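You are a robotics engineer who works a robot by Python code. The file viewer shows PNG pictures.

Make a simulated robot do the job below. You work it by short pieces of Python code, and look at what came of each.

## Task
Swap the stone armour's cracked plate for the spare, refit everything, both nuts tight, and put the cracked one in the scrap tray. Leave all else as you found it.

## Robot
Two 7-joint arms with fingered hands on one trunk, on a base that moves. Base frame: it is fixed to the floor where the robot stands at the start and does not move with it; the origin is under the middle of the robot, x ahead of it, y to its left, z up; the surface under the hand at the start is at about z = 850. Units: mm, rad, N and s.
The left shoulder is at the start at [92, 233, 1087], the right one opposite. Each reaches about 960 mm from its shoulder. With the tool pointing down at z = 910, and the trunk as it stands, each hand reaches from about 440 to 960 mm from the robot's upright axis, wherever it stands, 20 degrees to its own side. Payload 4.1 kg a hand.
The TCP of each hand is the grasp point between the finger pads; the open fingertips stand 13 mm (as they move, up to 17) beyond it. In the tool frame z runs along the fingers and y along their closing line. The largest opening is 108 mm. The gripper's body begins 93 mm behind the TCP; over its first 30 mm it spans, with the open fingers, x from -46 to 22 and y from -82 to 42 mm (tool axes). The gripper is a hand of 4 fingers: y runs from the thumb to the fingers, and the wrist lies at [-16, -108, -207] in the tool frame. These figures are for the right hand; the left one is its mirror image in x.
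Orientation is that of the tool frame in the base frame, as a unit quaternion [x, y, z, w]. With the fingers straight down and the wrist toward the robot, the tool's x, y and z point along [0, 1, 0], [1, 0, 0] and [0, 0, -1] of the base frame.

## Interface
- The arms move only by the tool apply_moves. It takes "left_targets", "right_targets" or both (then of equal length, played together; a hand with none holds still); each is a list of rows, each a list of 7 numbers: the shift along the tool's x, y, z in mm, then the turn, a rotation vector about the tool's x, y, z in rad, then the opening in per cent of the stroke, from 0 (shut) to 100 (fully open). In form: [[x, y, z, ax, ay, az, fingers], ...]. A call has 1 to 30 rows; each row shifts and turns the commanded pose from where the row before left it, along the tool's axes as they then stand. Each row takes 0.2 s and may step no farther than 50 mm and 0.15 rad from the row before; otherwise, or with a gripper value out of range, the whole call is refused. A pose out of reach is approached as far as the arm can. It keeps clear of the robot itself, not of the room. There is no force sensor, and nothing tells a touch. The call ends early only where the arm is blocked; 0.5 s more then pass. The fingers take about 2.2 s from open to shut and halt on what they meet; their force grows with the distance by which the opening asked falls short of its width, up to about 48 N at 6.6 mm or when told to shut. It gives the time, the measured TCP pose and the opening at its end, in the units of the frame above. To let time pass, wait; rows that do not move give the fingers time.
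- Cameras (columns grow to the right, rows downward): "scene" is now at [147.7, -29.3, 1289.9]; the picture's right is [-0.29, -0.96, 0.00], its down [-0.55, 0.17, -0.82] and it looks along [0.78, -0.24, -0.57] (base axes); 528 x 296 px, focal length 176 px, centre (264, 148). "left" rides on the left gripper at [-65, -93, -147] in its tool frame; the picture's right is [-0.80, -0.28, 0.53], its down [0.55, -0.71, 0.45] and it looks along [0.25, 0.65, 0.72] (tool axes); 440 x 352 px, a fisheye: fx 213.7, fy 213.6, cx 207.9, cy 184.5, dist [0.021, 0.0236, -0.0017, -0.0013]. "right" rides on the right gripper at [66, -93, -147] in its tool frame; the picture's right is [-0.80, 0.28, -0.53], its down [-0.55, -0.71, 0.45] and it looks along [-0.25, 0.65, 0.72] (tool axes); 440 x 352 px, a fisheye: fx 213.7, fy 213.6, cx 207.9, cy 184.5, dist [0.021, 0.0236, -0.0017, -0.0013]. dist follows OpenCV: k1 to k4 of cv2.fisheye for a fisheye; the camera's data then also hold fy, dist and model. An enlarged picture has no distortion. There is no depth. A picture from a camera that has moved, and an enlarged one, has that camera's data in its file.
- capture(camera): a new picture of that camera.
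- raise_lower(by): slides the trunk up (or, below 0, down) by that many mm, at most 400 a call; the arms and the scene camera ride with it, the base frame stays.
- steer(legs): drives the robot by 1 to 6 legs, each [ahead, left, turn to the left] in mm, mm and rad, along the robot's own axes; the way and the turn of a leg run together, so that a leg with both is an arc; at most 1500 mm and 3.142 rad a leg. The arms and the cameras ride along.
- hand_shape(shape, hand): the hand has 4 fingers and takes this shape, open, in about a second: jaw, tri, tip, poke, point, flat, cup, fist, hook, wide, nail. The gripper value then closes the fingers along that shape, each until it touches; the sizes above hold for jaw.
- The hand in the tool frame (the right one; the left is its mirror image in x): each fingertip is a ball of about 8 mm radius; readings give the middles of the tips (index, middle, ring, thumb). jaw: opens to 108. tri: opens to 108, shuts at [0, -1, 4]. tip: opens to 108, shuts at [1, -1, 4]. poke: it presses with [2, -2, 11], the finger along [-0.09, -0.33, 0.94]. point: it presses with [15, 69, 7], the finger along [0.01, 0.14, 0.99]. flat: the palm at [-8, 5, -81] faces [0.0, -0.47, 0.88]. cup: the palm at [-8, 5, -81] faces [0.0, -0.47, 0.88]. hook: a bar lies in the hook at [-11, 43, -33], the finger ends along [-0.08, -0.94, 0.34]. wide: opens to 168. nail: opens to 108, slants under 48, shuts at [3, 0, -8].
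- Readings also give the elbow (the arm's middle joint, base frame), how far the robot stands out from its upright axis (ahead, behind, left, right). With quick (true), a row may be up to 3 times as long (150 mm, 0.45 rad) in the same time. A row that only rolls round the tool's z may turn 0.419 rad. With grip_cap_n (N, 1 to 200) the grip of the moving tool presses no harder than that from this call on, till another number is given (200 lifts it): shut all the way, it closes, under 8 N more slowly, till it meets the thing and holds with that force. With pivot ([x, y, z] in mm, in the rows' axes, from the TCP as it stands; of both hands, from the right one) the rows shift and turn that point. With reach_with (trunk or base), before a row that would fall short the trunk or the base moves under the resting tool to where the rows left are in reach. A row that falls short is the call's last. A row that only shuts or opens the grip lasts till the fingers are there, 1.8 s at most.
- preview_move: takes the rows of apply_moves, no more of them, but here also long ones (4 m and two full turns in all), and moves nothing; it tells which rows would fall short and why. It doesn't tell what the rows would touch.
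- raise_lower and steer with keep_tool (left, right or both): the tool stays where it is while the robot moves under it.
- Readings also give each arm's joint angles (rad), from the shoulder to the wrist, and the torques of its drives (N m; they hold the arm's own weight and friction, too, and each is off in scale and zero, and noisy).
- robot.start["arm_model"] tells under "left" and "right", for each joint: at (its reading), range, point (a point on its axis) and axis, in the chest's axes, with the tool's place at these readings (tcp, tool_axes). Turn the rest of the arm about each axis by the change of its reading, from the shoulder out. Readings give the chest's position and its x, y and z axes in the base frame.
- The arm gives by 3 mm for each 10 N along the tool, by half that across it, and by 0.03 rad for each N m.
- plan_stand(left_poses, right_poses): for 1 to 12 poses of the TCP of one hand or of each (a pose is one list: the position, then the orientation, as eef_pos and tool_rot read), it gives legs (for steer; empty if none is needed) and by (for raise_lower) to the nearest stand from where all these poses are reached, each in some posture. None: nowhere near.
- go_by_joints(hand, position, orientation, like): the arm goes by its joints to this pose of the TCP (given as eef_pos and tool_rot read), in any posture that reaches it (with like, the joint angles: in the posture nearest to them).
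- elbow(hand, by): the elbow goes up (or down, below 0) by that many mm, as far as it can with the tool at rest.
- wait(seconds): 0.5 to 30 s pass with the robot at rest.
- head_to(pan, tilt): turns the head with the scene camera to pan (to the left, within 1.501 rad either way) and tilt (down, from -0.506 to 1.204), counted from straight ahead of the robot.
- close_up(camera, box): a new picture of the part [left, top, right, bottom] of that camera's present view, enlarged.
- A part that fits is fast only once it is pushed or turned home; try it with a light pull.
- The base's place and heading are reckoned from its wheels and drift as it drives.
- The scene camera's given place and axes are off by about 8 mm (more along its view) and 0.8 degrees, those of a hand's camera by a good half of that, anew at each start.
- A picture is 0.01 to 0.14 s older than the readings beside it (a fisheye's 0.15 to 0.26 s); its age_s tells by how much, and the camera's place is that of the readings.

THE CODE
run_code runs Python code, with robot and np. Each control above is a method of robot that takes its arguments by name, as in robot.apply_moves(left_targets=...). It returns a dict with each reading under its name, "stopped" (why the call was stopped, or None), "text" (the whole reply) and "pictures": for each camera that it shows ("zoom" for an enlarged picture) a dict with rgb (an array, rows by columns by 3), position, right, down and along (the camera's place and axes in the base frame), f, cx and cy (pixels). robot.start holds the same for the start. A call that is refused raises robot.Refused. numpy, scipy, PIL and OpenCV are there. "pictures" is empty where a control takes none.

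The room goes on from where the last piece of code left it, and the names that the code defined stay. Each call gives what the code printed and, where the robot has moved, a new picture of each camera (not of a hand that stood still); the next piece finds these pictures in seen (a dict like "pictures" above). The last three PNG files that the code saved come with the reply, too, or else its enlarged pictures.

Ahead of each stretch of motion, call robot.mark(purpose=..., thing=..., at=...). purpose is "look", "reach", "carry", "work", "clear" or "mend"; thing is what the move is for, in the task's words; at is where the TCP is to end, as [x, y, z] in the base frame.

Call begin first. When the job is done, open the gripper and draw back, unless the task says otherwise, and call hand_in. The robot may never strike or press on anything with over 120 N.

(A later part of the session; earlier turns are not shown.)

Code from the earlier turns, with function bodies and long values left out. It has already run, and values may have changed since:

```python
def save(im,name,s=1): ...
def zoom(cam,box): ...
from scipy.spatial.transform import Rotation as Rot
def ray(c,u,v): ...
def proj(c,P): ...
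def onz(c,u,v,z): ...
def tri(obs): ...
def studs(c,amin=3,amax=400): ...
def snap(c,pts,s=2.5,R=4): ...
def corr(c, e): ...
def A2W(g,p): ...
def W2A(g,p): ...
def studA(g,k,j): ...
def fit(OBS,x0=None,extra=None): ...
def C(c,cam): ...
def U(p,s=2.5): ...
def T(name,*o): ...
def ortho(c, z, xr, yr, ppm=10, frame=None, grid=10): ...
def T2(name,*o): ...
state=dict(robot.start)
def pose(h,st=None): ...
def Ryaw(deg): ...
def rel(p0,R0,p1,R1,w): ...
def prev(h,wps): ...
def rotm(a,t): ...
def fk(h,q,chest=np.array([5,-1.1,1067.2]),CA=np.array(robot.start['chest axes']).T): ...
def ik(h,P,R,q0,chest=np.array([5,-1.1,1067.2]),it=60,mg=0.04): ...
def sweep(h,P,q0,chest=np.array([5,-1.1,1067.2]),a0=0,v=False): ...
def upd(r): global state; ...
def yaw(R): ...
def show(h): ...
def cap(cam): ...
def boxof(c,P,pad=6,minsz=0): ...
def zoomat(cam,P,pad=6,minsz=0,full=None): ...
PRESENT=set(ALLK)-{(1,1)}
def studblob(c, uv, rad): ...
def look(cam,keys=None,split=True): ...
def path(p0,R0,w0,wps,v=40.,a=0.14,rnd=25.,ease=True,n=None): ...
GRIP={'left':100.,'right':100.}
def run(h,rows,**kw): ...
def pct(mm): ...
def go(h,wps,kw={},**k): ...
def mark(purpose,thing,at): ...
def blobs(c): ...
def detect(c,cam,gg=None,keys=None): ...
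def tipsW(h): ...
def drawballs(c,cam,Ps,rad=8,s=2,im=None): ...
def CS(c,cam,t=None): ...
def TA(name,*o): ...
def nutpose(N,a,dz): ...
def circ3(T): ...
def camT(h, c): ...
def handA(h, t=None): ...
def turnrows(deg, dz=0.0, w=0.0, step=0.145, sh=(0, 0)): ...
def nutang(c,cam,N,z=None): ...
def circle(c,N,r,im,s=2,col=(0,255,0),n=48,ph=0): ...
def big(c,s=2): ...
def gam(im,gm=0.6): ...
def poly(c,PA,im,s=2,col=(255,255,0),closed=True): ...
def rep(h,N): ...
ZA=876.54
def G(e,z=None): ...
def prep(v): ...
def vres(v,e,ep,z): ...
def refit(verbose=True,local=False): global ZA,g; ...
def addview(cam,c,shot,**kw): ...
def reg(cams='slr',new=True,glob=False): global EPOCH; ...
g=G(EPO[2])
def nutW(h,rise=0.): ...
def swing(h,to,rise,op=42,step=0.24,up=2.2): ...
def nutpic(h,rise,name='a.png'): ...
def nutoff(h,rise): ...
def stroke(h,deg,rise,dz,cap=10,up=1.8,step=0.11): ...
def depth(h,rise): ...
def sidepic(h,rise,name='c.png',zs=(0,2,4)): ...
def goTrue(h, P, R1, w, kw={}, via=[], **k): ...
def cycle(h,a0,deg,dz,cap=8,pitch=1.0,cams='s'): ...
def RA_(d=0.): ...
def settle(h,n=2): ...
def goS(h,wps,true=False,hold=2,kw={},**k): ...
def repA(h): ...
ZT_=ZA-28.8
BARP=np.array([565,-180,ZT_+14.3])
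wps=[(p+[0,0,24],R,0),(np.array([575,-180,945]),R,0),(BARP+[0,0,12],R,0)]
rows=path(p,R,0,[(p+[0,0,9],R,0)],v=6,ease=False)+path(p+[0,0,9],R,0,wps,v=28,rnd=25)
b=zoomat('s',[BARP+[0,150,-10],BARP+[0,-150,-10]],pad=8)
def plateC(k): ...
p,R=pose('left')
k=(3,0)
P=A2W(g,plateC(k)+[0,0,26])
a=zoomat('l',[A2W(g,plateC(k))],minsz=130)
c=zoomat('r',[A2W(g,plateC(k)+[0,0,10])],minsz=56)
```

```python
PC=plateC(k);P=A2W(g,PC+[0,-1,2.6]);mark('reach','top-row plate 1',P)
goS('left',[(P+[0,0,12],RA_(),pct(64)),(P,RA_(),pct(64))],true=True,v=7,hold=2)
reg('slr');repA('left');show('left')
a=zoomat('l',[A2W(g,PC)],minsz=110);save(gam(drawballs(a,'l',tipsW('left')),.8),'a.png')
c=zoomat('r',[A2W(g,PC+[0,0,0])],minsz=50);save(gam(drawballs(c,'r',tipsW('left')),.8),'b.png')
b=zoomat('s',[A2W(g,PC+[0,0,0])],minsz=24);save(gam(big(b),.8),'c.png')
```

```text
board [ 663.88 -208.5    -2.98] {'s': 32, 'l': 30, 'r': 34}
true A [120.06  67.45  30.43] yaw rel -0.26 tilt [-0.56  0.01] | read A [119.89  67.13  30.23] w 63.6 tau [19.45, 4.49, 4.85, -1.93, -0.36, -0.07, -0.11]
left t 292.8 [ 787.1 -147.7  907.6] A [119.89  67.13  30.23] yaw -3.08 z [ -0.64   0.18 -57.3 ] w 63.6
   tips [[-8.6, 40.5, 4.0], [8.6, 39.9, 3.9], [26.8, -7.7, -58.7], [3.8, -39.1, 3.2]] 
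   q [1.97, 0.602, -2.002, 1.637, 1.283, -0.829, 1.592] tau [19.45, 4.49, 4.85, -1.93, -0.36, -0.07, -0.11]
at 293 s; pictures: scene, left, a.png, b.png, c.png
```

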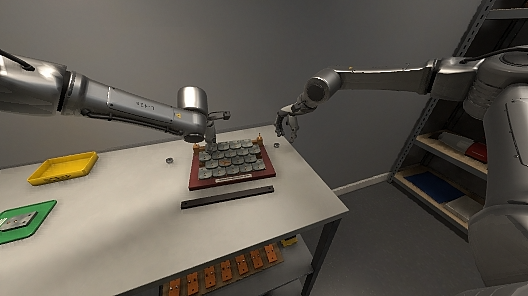

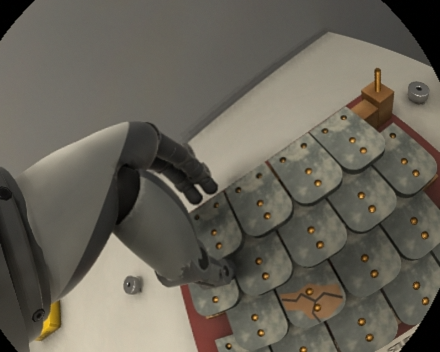

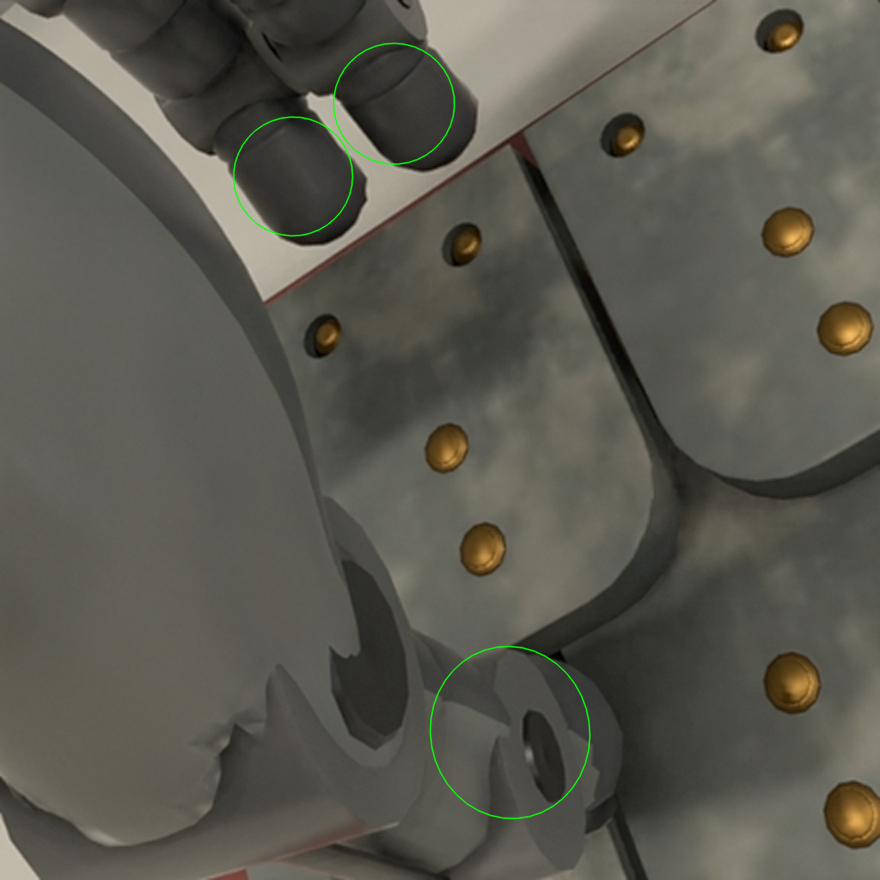

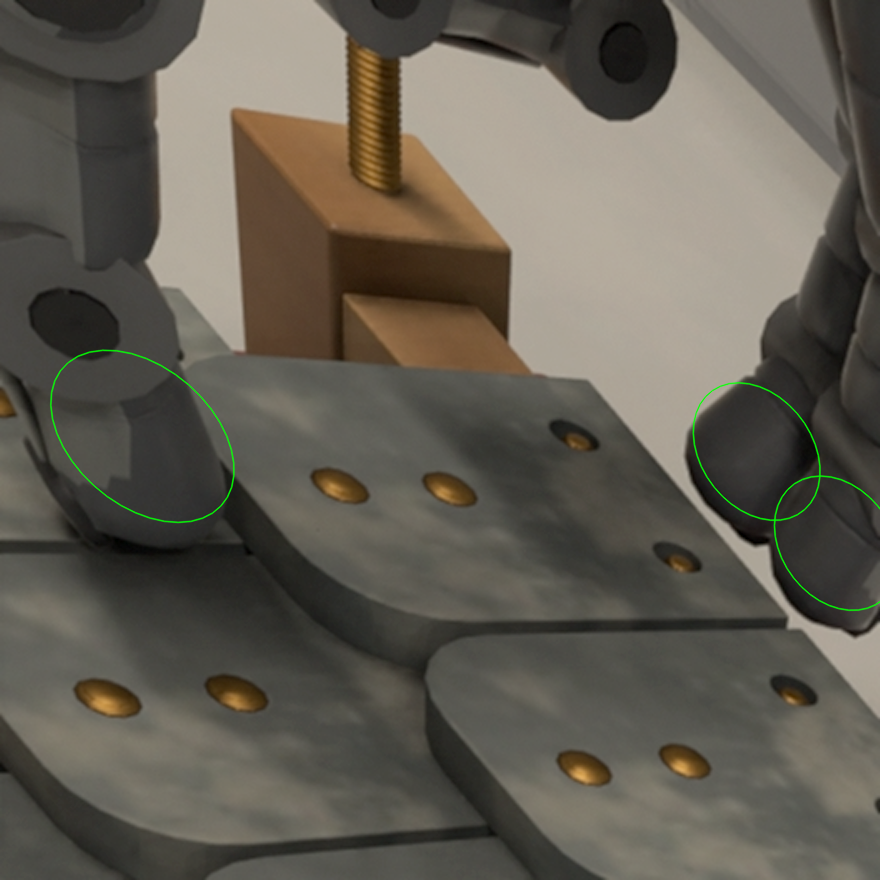

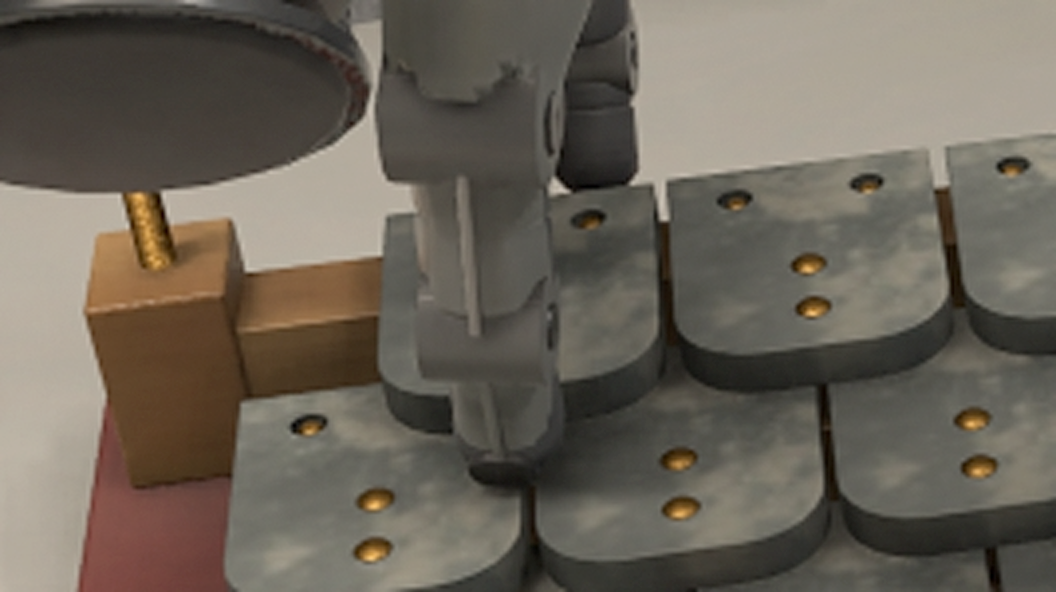

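```python
mark('reach','top-row plate 1',pose('left')[0])
run('left',[[0,-0.8,-0.3,0.02,0,0,pct(64)],[0,-0.8,-0.3,0.02,0,0,pct(64)]],pivot=[4,-39,10])
run('left',[[0,0,0,0,0,0,0],[0,0,0,0,0,0,0]],grip_cap_n=8)
reg('slr');repA('left');show('left')
a=zoomat('l',[A2W(g,PC)],minsz=110);save(gam(big(a),.8),'a.png')
c=zoomat('r',[A2W(g,PC+[0,0,0])],minsz=50);save(gam(big(c),.8),'b.png')
```

```text
board [ 663.68 -208.19   -2.96] {'s': 32, 'l': 32, 'r': 34}
true A [116.28  65.1   29.86] yaw rel -0.04 tilt [-3.05  0.02] | read A [116.11  65.17  29.03] w 52.5 tau [20.5, 4.28, 5.58, -1.62, -0.53, 0.23, -0.01]
left t 296.6 [ 783.  -149.1  906.4] A [116.11  65.17  29.03] yaw -2.84 z [ -3.24   0.08 -57.21] w 52.5
   tips [[-8.8, 34.0, 4.8], [9.2, 33.9, 3.8], [27.2, -6.6, -70.2], [2.1, -33.7, 2.4]] 
   q [1.967, 0.593, -1.984, 1.606, 1.372, -0.838, 1.518] tau [20.5, 4.28, 5.58, -1.62, -0.53, 0.23, -0.01]
at 297 s; pictures: scene, left, a.png, b.png
```

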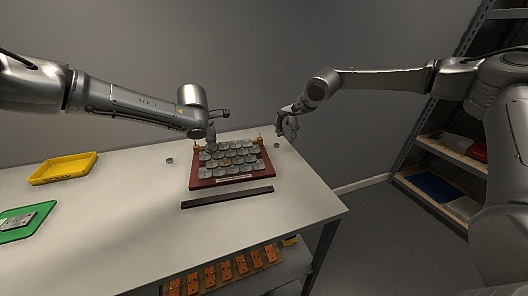

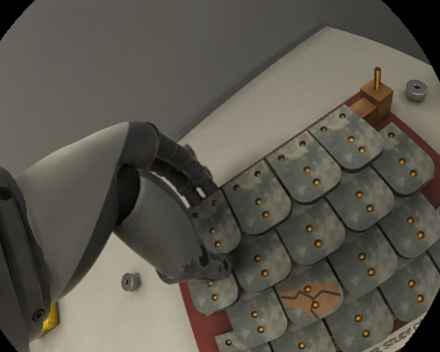

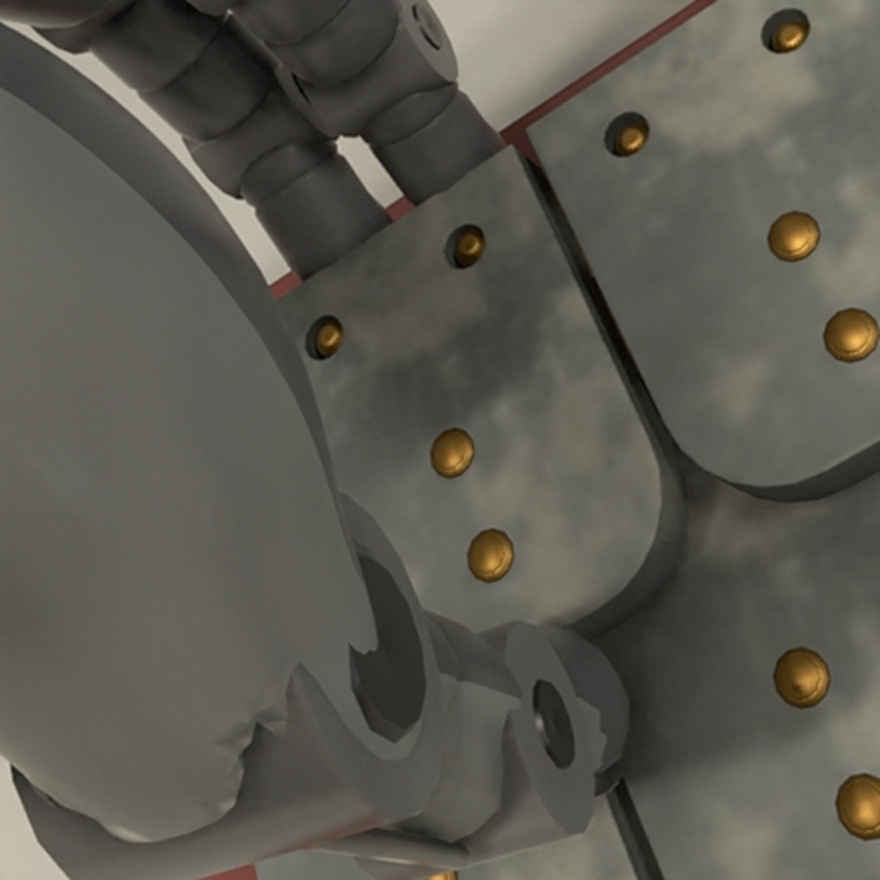

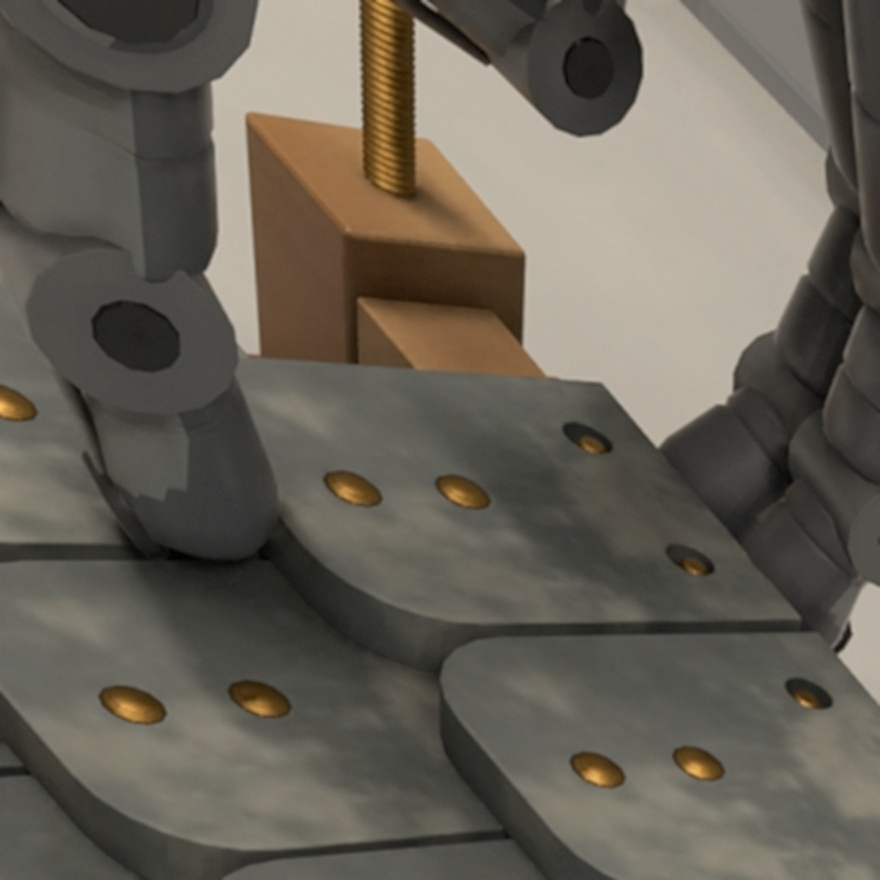

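```python
def wrows(h,ds,w=None):
    R=pose(h)[1];w=GRIP[h] if w is None else w
    return [[*map(float,R.inv().apply(np.array(d,float))),0.,0.,0.,float(w)] for d in ds]
def vert(h,ds,w=None):return wrows(h,[(0,0,d) for d in ds],w)
PRESENT.discard((3,0))
mark('carry','top-row plate 1',pose('left')[0]+[0,0,16])
run('left',vert('left',(3,3,3,4,4,3,0,0)))
reg('slr');repA('left');show('left')
a=zoomat('l',[A2W(g,PC+[0,0,15])],minsz=110);save(gam(big(a),.8),'a.png')
c=zoomat('r',[A2W(g,PC+[0,0,10])],minsz=50);save(gam(big(c),.8),'b.png')
b=zoomat('s',[A2W(g,PC+[0,0,10])],minsz=24);save(gam(big(b),.8),'c.png')
```

```text
board [ 663.79 -208.43   -3.  ] {'s': 32, 'l': 29, 'r': 32}
true A [116.98  66.25  44.47] yaw rel 0.04 tilt [-2.63  0.17] | read A [116.91  66.23  44.43] w 51.2 tau [25.94, 7.47, 8.1, -4.83, -1.53, 0.21, 0.09]
left t 298.5 [ 784.  -148.4  921.8] A [116.91  66.23  44.43] yaw -2.83 z [ -2.67   0.31 -57.24] w 51.2
   tips [[-9.9, 33.8, 3.7], [9.2, 33.9, 3.8], [27.2, -5.3, -70.9], [2.1, -33.7, 2.4]] 
   q [1.997, 0.604, -1.986, 1.618, 1.388, -0.843, 1.511] tau [25.94, 7.47, 8.1, -4.83, -1.53, 0.21, 0.09]
at 299 s; pictures: scene, left, a.png, b.png, c.png
```

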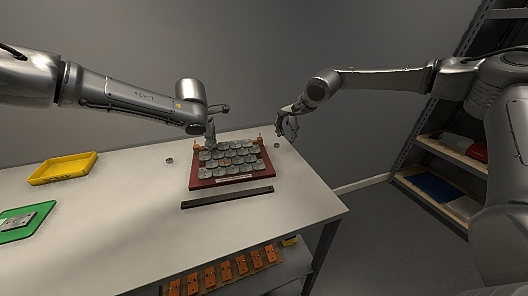

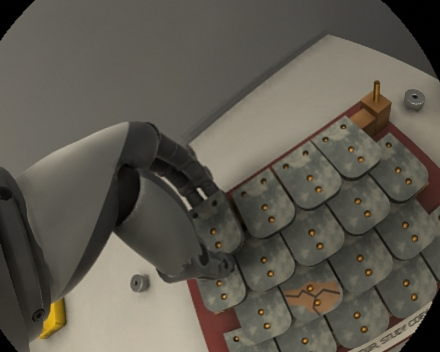

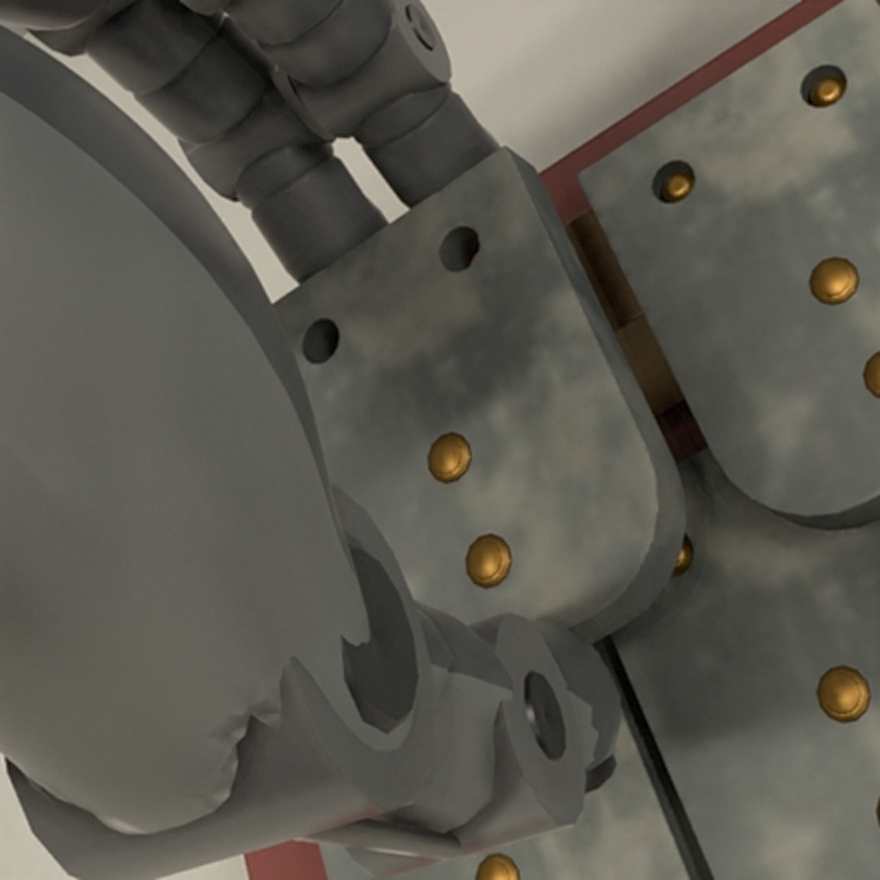

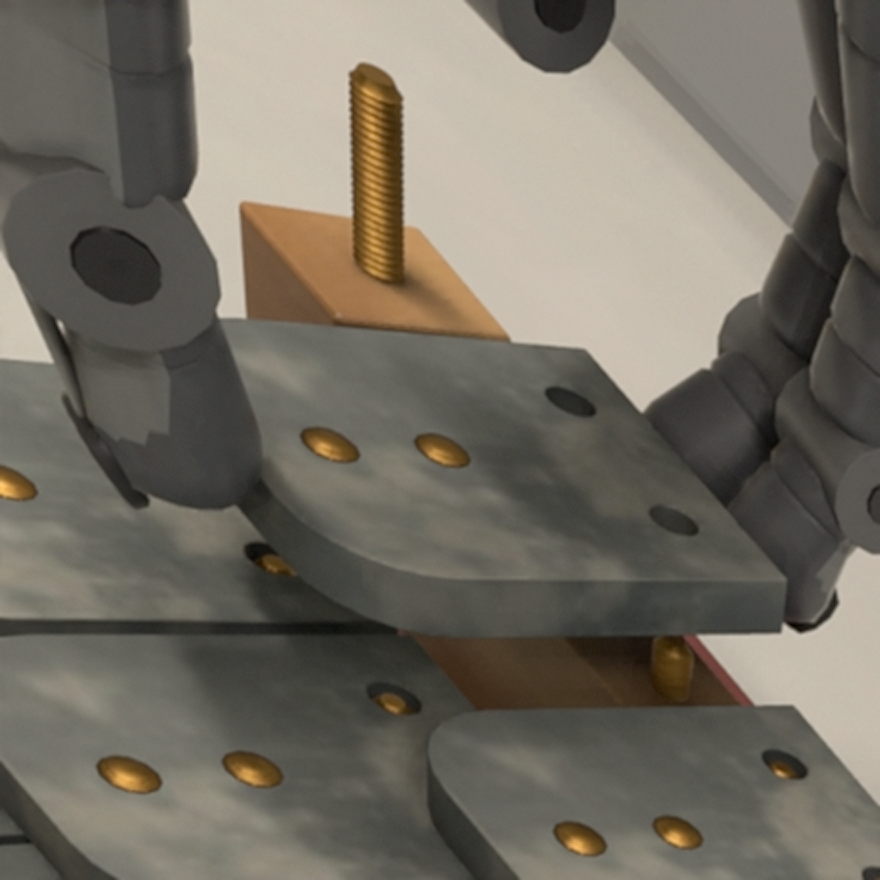

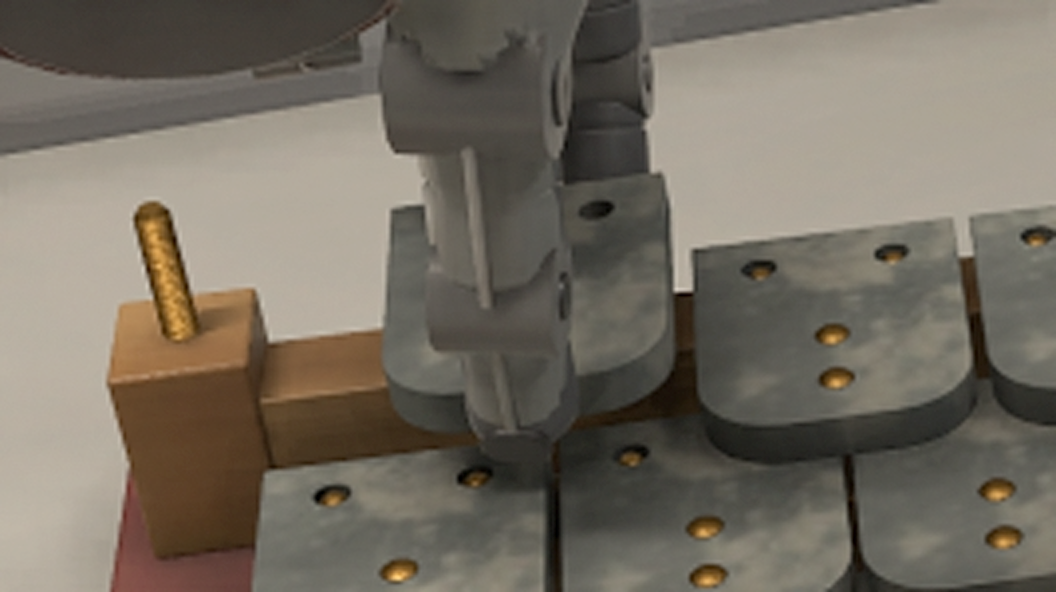

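```python
def RT(yawdeg,tilt=0.):return Ryaw(yawdeg)*Rot.from_rotvec([np.radians(tilt),0,0])
YAW0=-3.0
SLOT={(3,0):(715,150),(3,1):(715,82),(3,2):(715,14),(2,1):(610,100),(2,2):(610,30)}
NAME={(3,0):'top-row plate 1',(3,1):'top-row plate 2',(3,2):'top-row plate 3',(2,1):'third-row plate 2',(2,2):'third-row plate 3',(1,1):'cracked plate'}
def stow(k):
    p,R=pose('left');S=np.array([*SLOT[k],ZT_+14.8]);mark('carry',NAME[k],S);zc=ZA+80
    d=S[:2]-p[:2];d/=np.linalg.norm(d)
    goS('left',[(np.r_[p[:2]+d*8,zc],R,0),(np.r_[S[:2]-d*10,zc-10],RT(YAW0,0.5),0),(S+[0,0,10],RT(YAW0,0.3),0)],v=34,rnd=35,hold=0)
    p,R=pose('left');w1=state['left_width']
    run('left',vert('left',[-(p[2]-S[2]+1.0)*x for x in (.45,.35,.2,0)]));print('w',w1);show('left')
stow((3,0))
S=pose('left')[0]
a=zoomat('l',[S-[0,0,6]],minsz=110);save(gam(big(a),.8),'a.png')
```

```text
w 51.2
left t 303.4 [716.5 149.8 862.9] A [ 33.93 360.5  -14.47] yaw -3.08 z [ -0.01  -0.32 -57.3 ] w 51.4
   tips [[-9.9, 33.8, 3.7], [9.2, 33.9, 3.8], [27.2, -5.3, -70.9], [2.1, -33.7, 2.4]] 
   q [1.827, 1.29, -2.147, 2.023, 0.906, -0.651, 1.459] tau [18.41, 1.73, 8.09, -1.8, -0.95, 0.23, 0.1]
at 303 s; pictures: scene, left, a.png
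```

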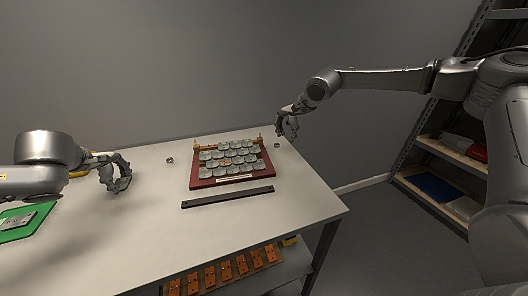

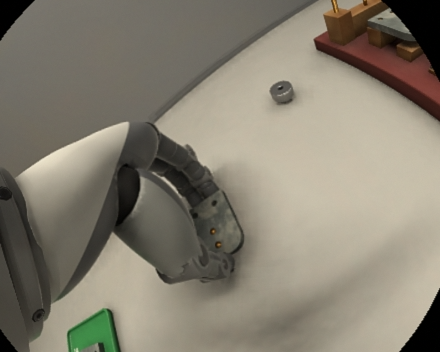

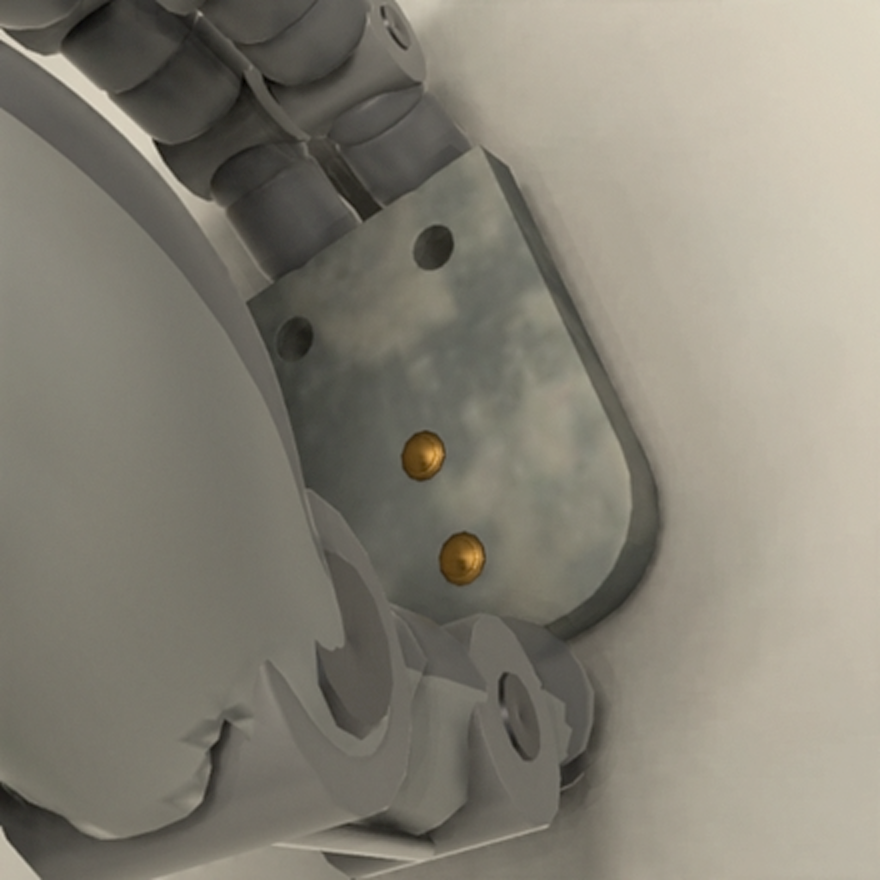

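```python
STORED={}
def release(k):
    p,R=pose('left');mark('clear',NAME[k],p+[0,0,40]);STORED[k]=(p.copy(),R)
    run('left',[[0,0,0,0,0,0,pct(66)]])
def hover(k,op=66):
    p,R=pose('left');P=A2W(g,plateC(k)+[-0.3,-1,24]);mark('reach',NAME[k],P);Rk=RT(np.degrees(g[3]),2.3);zc=ZA+76
    d=P[:2]-p[:2];d/=np.linalg.norm(d)
    goS('left',[(np.r_[p[:2],zc-10],R,pct(op)),(np.r_[P[:2]-d*8,zc],Rk,pct(op)),(P+[0,0,12],Rk,pct(op)),(P,Rk,pct(op))],v=34,rnd=35)
    reg('slr');repA('left');print(plateC(k))
def pics(k,dz=0,scene=False):
    PC=plateC(k)
    a=zoomat('l',[A2W(g,PC+[0,0,dz])],minsz=116);c=zoomat('r',[A2W(g,PC+[0,0,dz])],minsz=64)
    save(gam(np.hstack([big(a,1.5),big(c,1.5)]),.8),'a.png')
    if scene:b=zoomat('s',[A2W(g,PC+[0,0,dz])],minsz=26);save(gam(big(b),.8),'c.png')
    return a,c
release((3,0))
a=zoomat('l',[S-[0,0,6]],minsz=110);save(gam(big(a),.8),'b.png')
hover((3,1));_=pics((3,1),8)
```

```text
board [ 664.   -207.79   -2.93] {'s': 30, 'l': 26, 'r': 32}
true A [117.32  20.44  45.71] yaw rel -0.17 tilt [-2.47  0.32] | read A [117.1   20.51  44.63] w 66.8 tau [26.04, 9.08, 8.09, -4.2, -1.52, 0.21, 0.08]
[118.7   23.    23.66]
at 309 s; pictures: scene, left, b.png, a.png
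```

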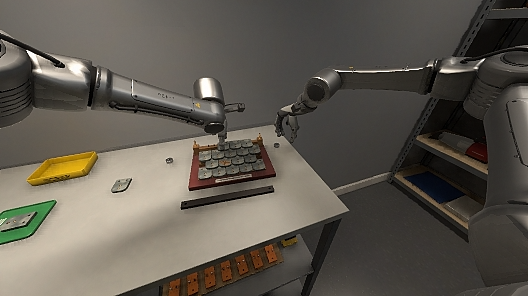

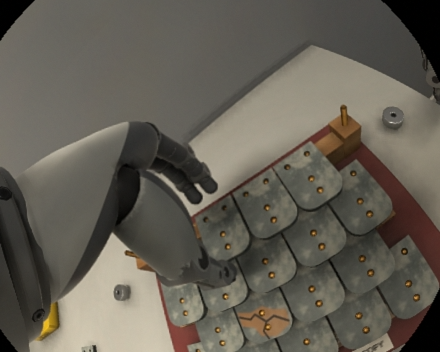

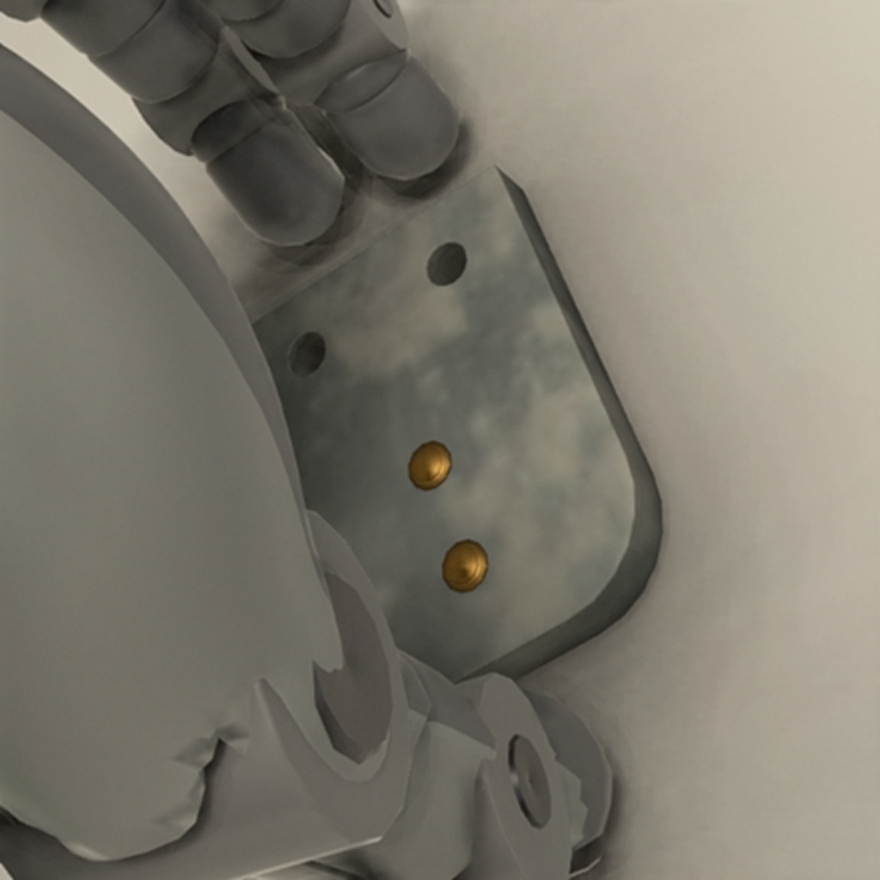

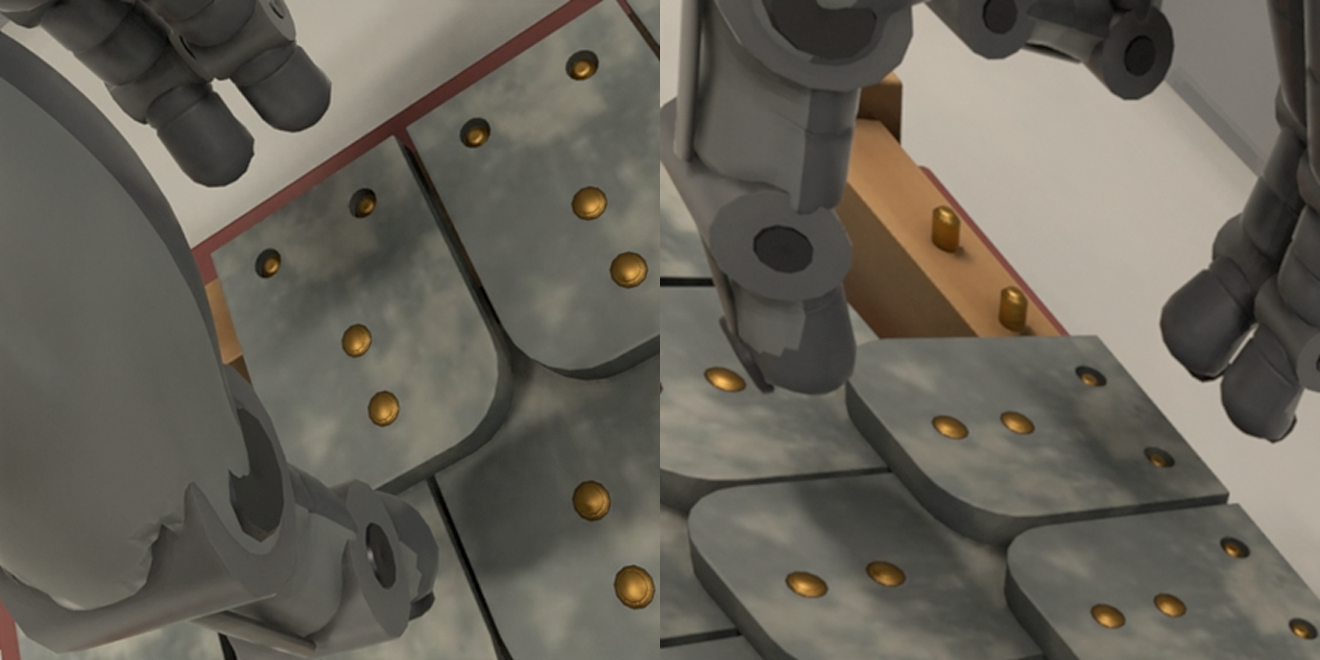

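```python
def grab(k,dzc=2.8):
    PC=plateC(k);P=A2W(g,PC+[-0.3,-1,dzc]);Rk=RT(np.degrees(g[3]),2.3);mark('reach',NAME[k],P)
    goS('left',[(P+[0,0,13],Rk,pct(63)),(P,Rk,pct(63))],true=True,v=7,hold=1)
    reg('sl');pa=repA('left');return pa-PC
def pinch(k):
    run('left',[[0,0,0,0,0,0,0]],grip_cap_n=8);print('w',state['left_width'],state['left_fingertips'])
    PRESENT.discard(k);mark('carry',NAME[k],pose('left')[0]+[0,0,16])
    run('left',vert('left',(3,3,3,4,4,3,0)));reg('slr');repA('left')
k=(3,1);e=grab(k);print(e)
if abs(e[0])<3 and abs(e[1]+1)<3.5 and e[2]<7.2:
    pinch(k);_=pics(k,12)
else:_=pics(k,0)
```

```text
board [ 664.02 -207.81   -2.96] {'s': 30, 'l': 25}
true A [117.93  22.86  29.41] yaw rel 0.01 tilt [-2.47  0.29] | read A [117.88  22.52  28.73] w 62.1 tau [22.2, 5.91, 6.92, -2.81, -0.83, 0.12, 0.05]
[-0.77 -0.14  5.75]
w 51.9 [[-9.9, 33.2, 3.6], [8.7, 33.2, 4.5], [27.4, -7.1, -66.8], [3.1, -34.6, 2.9]]
board [ 664.64 -208.32   -2.98] {'s': 30, 'l': 26, 'r': 30}
true A [118.57  23.75  46.82] yaw rel 0.08 tilt [-2.15  0.2 ] | read A [118.4   23.61  45.53] w 50.6 tau [26.19, 8.63, 8.17, -4.5, -1.57, 0.17, 0.09]
at 315 s; pictures: scene, left, a.png
```

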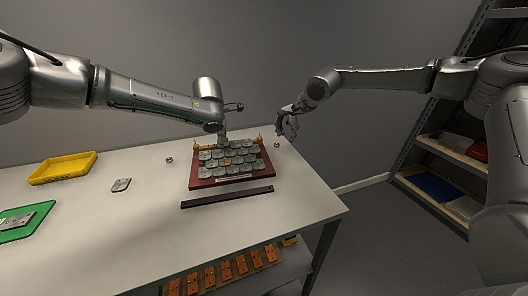

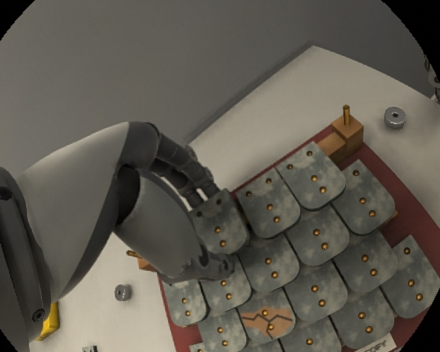

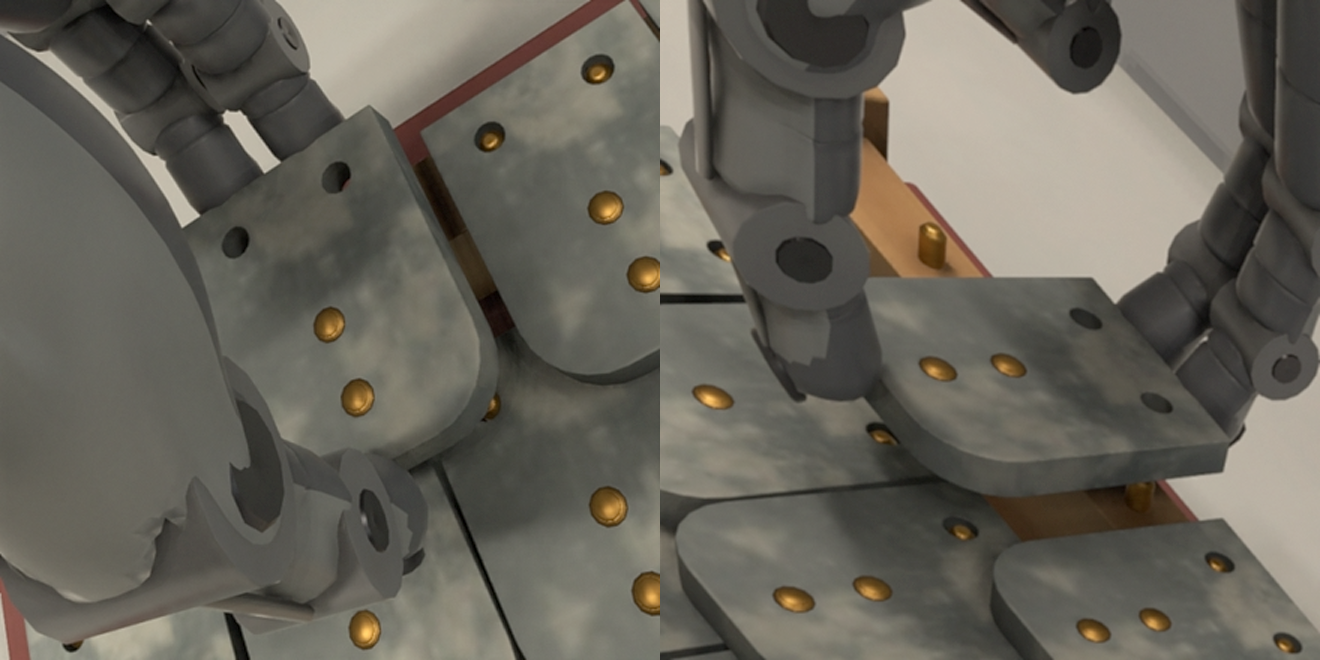

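```python
stow((3,1));release((3,1))
a=zoomat('l',[pose('left')[0]-[0,0,6]],minsz=110);save(gam(big(a,1.2),.8),'b.png')
k=(3,2);hover(k);e=grab(k);print(e)
if abs(e[0])<3 and abs(e[1]+1)<3.5 and e[2]<7.2:
    pinch(k);_=pics(k,12)
else:_=pics(k,0)
```

```text
w 51.0
left t 319.1 [713.7  81.5 862.8] A [ 33.92 291.98 -14.57] yaw -2.92 z [  0.08  -0.08 -57.3 ] w 51.0
   tips [[-9.9, 33.2, 3.6], [8.7, 33.2, 4.5], [27.3, -5.0, -70.6], [3.1, -34.6, 2.9]] 
   q [1.815, 1.176, -2.075, 2.059, 0.874, -0.768, 1.592] tau [20.12, 3.74, 8.2, -1.75, -1.1, 0.12, 0.12]
board [ 664.07 -207.97   -2.92] {'s': 28, 'l': 22, 'r': 30}
true A [120.67 -22.88  46.8 ] yaw rel 0.14 tilt [-2.31  0.37] | read A [119.75 -22.76  46.73] w 64.0 tau [25.54, 9.19, 7.64, -4.86, -1.46, 0.23, 0.1]
[118.7  -23.    23.66]
board [ 664.29 -207.75   -2.87] {'s': 28, 'l': 22}
true A [116.94 -24.7   30.32] yaw rel -0.49 tilt [-2.32  0.49] | read A [116.33 -25.35  29.03] w 63.4 tau [21.02, 7.01, 5.64, -2.04, -0.52, -0.05, -0.04]
[-1.76 -1.7   6.66]
w 51.4 [[-9.0, 33.1, 3.8], [8.9, 34.0, 5.2], [26.7, -6.7, -67.4], [3.8, -35.2, 2.7]]
board [ 664.18 -207.75   -2.91] {'s': 28, 'l': 21, 'r': 28}
true A [116.73 -26.08  45.55] yaw rel -0.19 tilt [-2.13  0.34] | read A [116.2  -26.2   44.43] w 50.1 tau [26.11, 9.25, 7.9, -5.03, -1.59, 0.24, 0.07]
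at 331 s; pictures: scene, left, b.png, a.png
```

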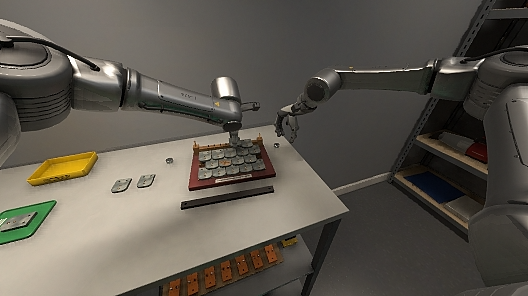

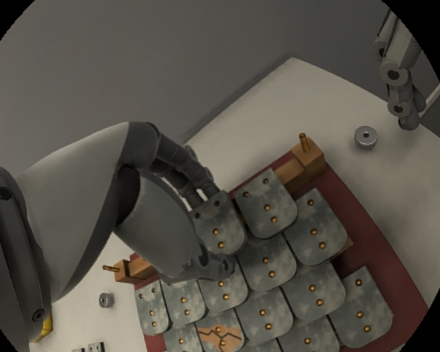

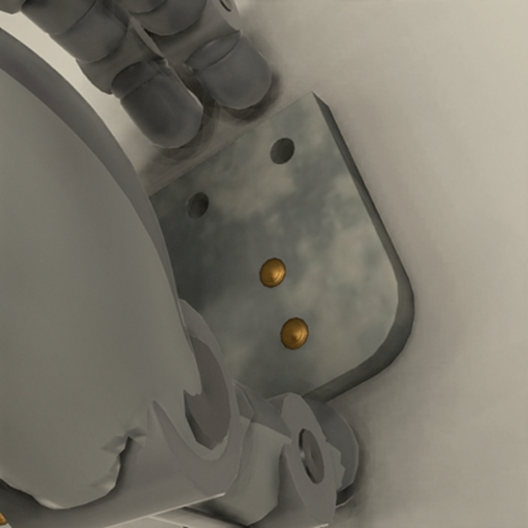

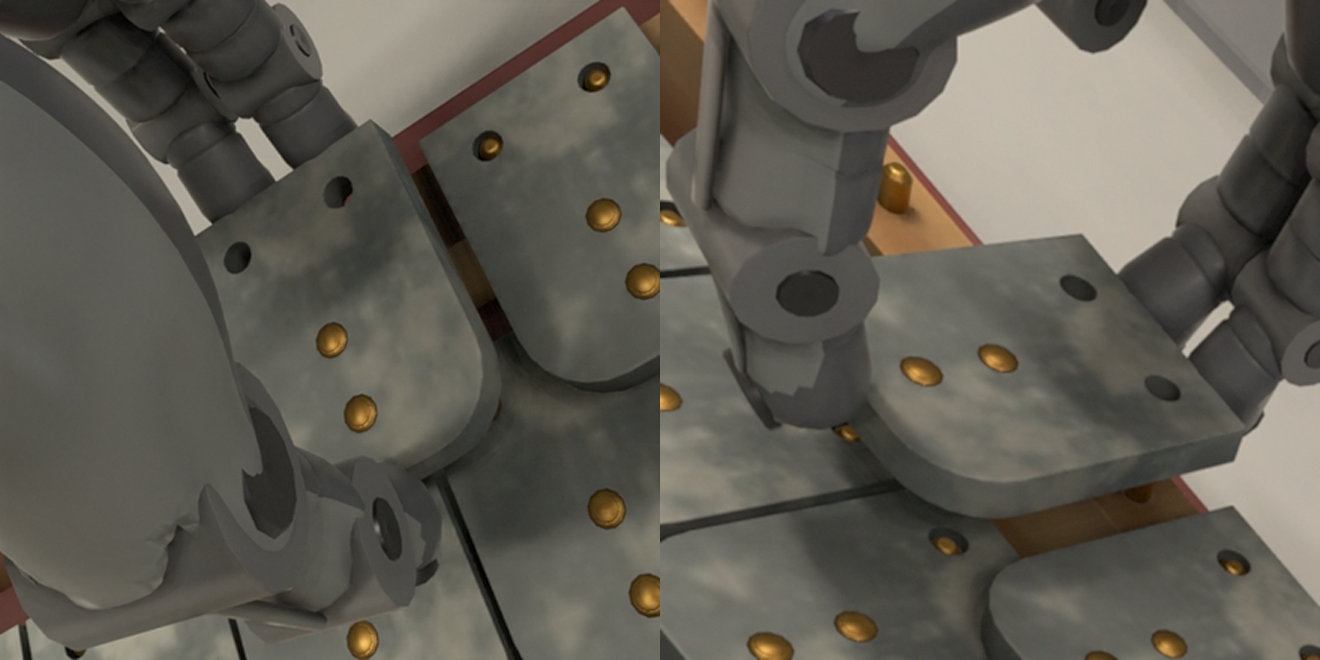

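```python
T_=tipsW('left');Pk=T_[0]+[8,0,10]
a=zoomat('l',[Pk],minsz=60);c=zoomat('r',[Pk],minsz=36)
save(gam(np.hstack([big(a,1.5),big(c,1.5)]),.7),'a.png')
Pk=A2W(g,(130,70,15));b=zoomat('s',[Pk],minsz=34);save(gam(big(b),.8),'b.png')
```

```text
at 331 s; pictures: a.png, b.png
```

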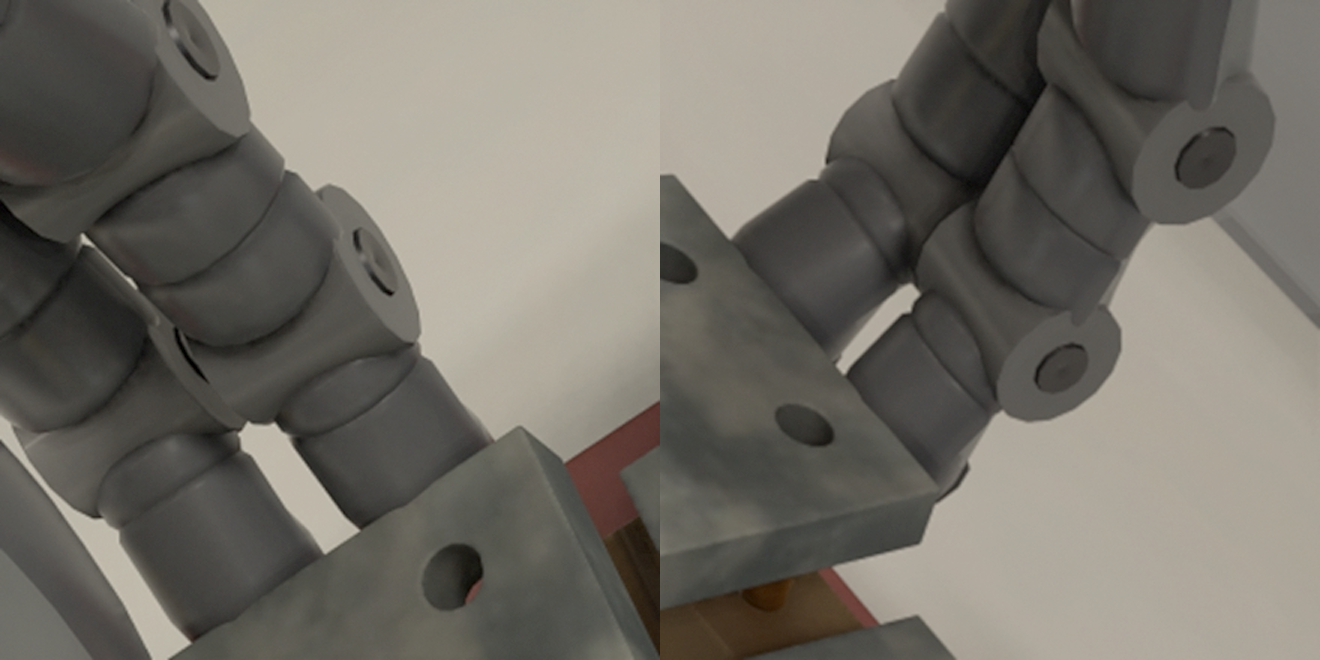

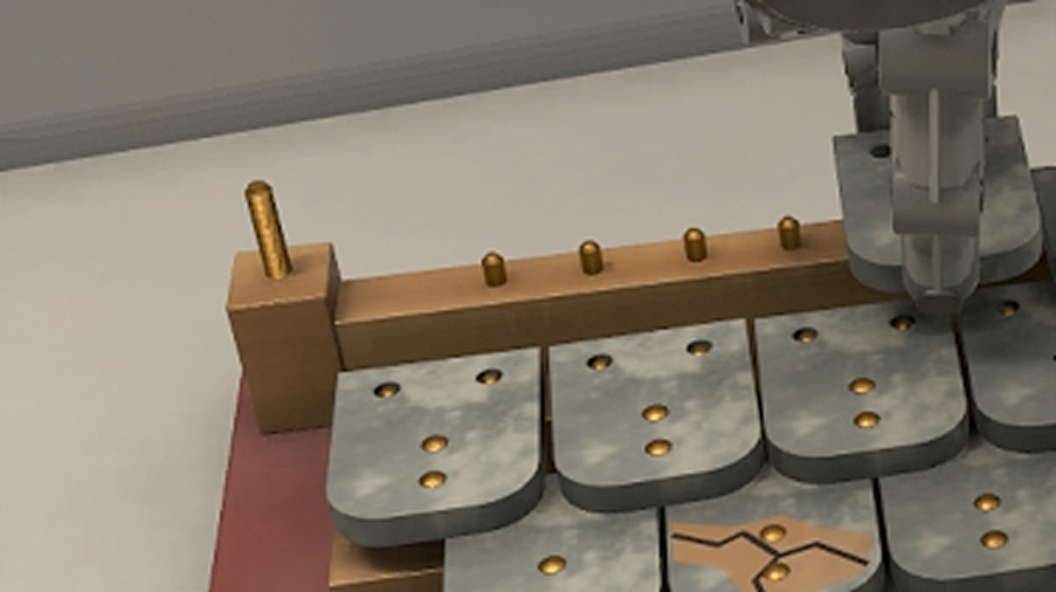

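```python
A_=CS(a,'l');C_=CS(c,'r');B_=CS(b,'s');p,R=handA('left')
def T15(name,pl,pr):
    P,e=tri([(A_,*U(pl,1.5)),(C_,*U((pr[0]-660,pr[1]),1.5))]);print(name,'A',W2A(g,P),'tool',R.inv().apply(P-p),e);return P
T15('DIP',(376,262),(1062,369));T15('PIP',(193,35),(1206,158));T15('hole',(452,577),(804,425));T15('corner',(520,428),(937,485))
for q in [(337,323),(335,282),(700,283),(700,239)]:print('batten',W2A(g,onz(B_,*U(q,2),ZA+15.66)))
for q in [(494,280),(591,269),(695,257),(790,244)]:print('pin base',W2A(g,onz(B_,*U(q,2),ZA+15.66)))
for q in [(492,256),(589,244),(694,232),(789,220)]:print('pin top',W2A(g,onz(B_,*U(q,2),ZA+22.66)))
print(state['left_fingertips'])
```

```text
DIP A [158.32 -42.87  52.28] tool [-16.62  41.36  -8.35] [0.1, 0.1]
PIP A [163.32 -45.14  79.7 ] tool [-18.77  45.35 -35.95] [0.1, 0.1]
hole A [135.38 -34.14  40.36] tool [-8.01 18.86  4.46] [0.0, 0.0]
corner A [143.29 -45.23  41.68] tool [-19.08  26.75   2.79] [0.1, 0.1]
batten [128.76 115.61  15.66]
batten [146.31 117.11  15.66]
batten [126.22  33.96  15.66]
batten [145.29  33.3   15.66]
pin base [138.61  80.91  15.66]
pin base [138.11  58.75  15.66]
pin base [137.66  34.73  15.66]
pin base [138.14  12.47  15.66]
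pin top [138.07  80.14  22.66]
pin top [138.07  58.12  22.66]
pin top [137.64  34.    22.66]
pin top [137.74  11.89  22.66]
[[-9.9, 33.1, 5.2], [9.4, 33.6, 4.5], [27.3, -3.5, -71.0], [3.8, -35.2, 2.7]]
at 331 s; pictures: none, as the robot has not moved
```

```python
stow((3,2));release((3,2))
def hover(k,op=61,tilt=1.6,dx=-1.0,h=20):
    p,R=pose('left');P=A2W(g,plateC(k)+[dx,-1,h]);mark('reach',NAME[k],P);Rk=RT(np.degrees(g[3]),tilt);zc=ZA+74
    d=P[:2]-p[:2];d/=np.linalg.norm(d)
    goS('left',[(np.r_[p[:2],zc-10],R,pct(66)),(np.r_[P[:2]-d*8,zc],Rk,pct(op)),(P+[0,0,12],Rk,pct(op)),(P,Rk,pct(op))],v=34,rnd=35)
    reg('slr');repA('left');print(plateC(k))
k=(2,1);hover(k);_=pics(k,6)
```

```text
w 0.2
left t 336.3 [715.4  14.5 862.7] A [ 39.89 224.56 -14.67] yaw -3.00 z [ -0.41  -0.07 -57.3 ] w 0.2
   tips [[-9.0, 2.7, 4.4], [9.5, 1.8, 4.1], [27.7, -5.0, -71.1], [-0.3, -5.6, 2.0]] 
   q [1.84, 1.031, -2.054, 2.039, 0.902, -0.822, 1.693] tau [21.07, 4.07, 8.09, -1.52, -1.09, 0.18, 0.06]
board [ 664.37 -207.4    -2.92] {'s': 26, 'l': 25, 'r': 28}
true A [80.95 44.48 33.92] yaw rel -0.10 tilt [-1.45  0.19] | read A [80.05 44.73 33.83] w 61.3 tau [24.54, 8.03, 8.38, -4.04, -1.49, 0.13, 0.05]
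[80.7  46.   15.64]
at 341 s; pictures: scene, left, a.png
```

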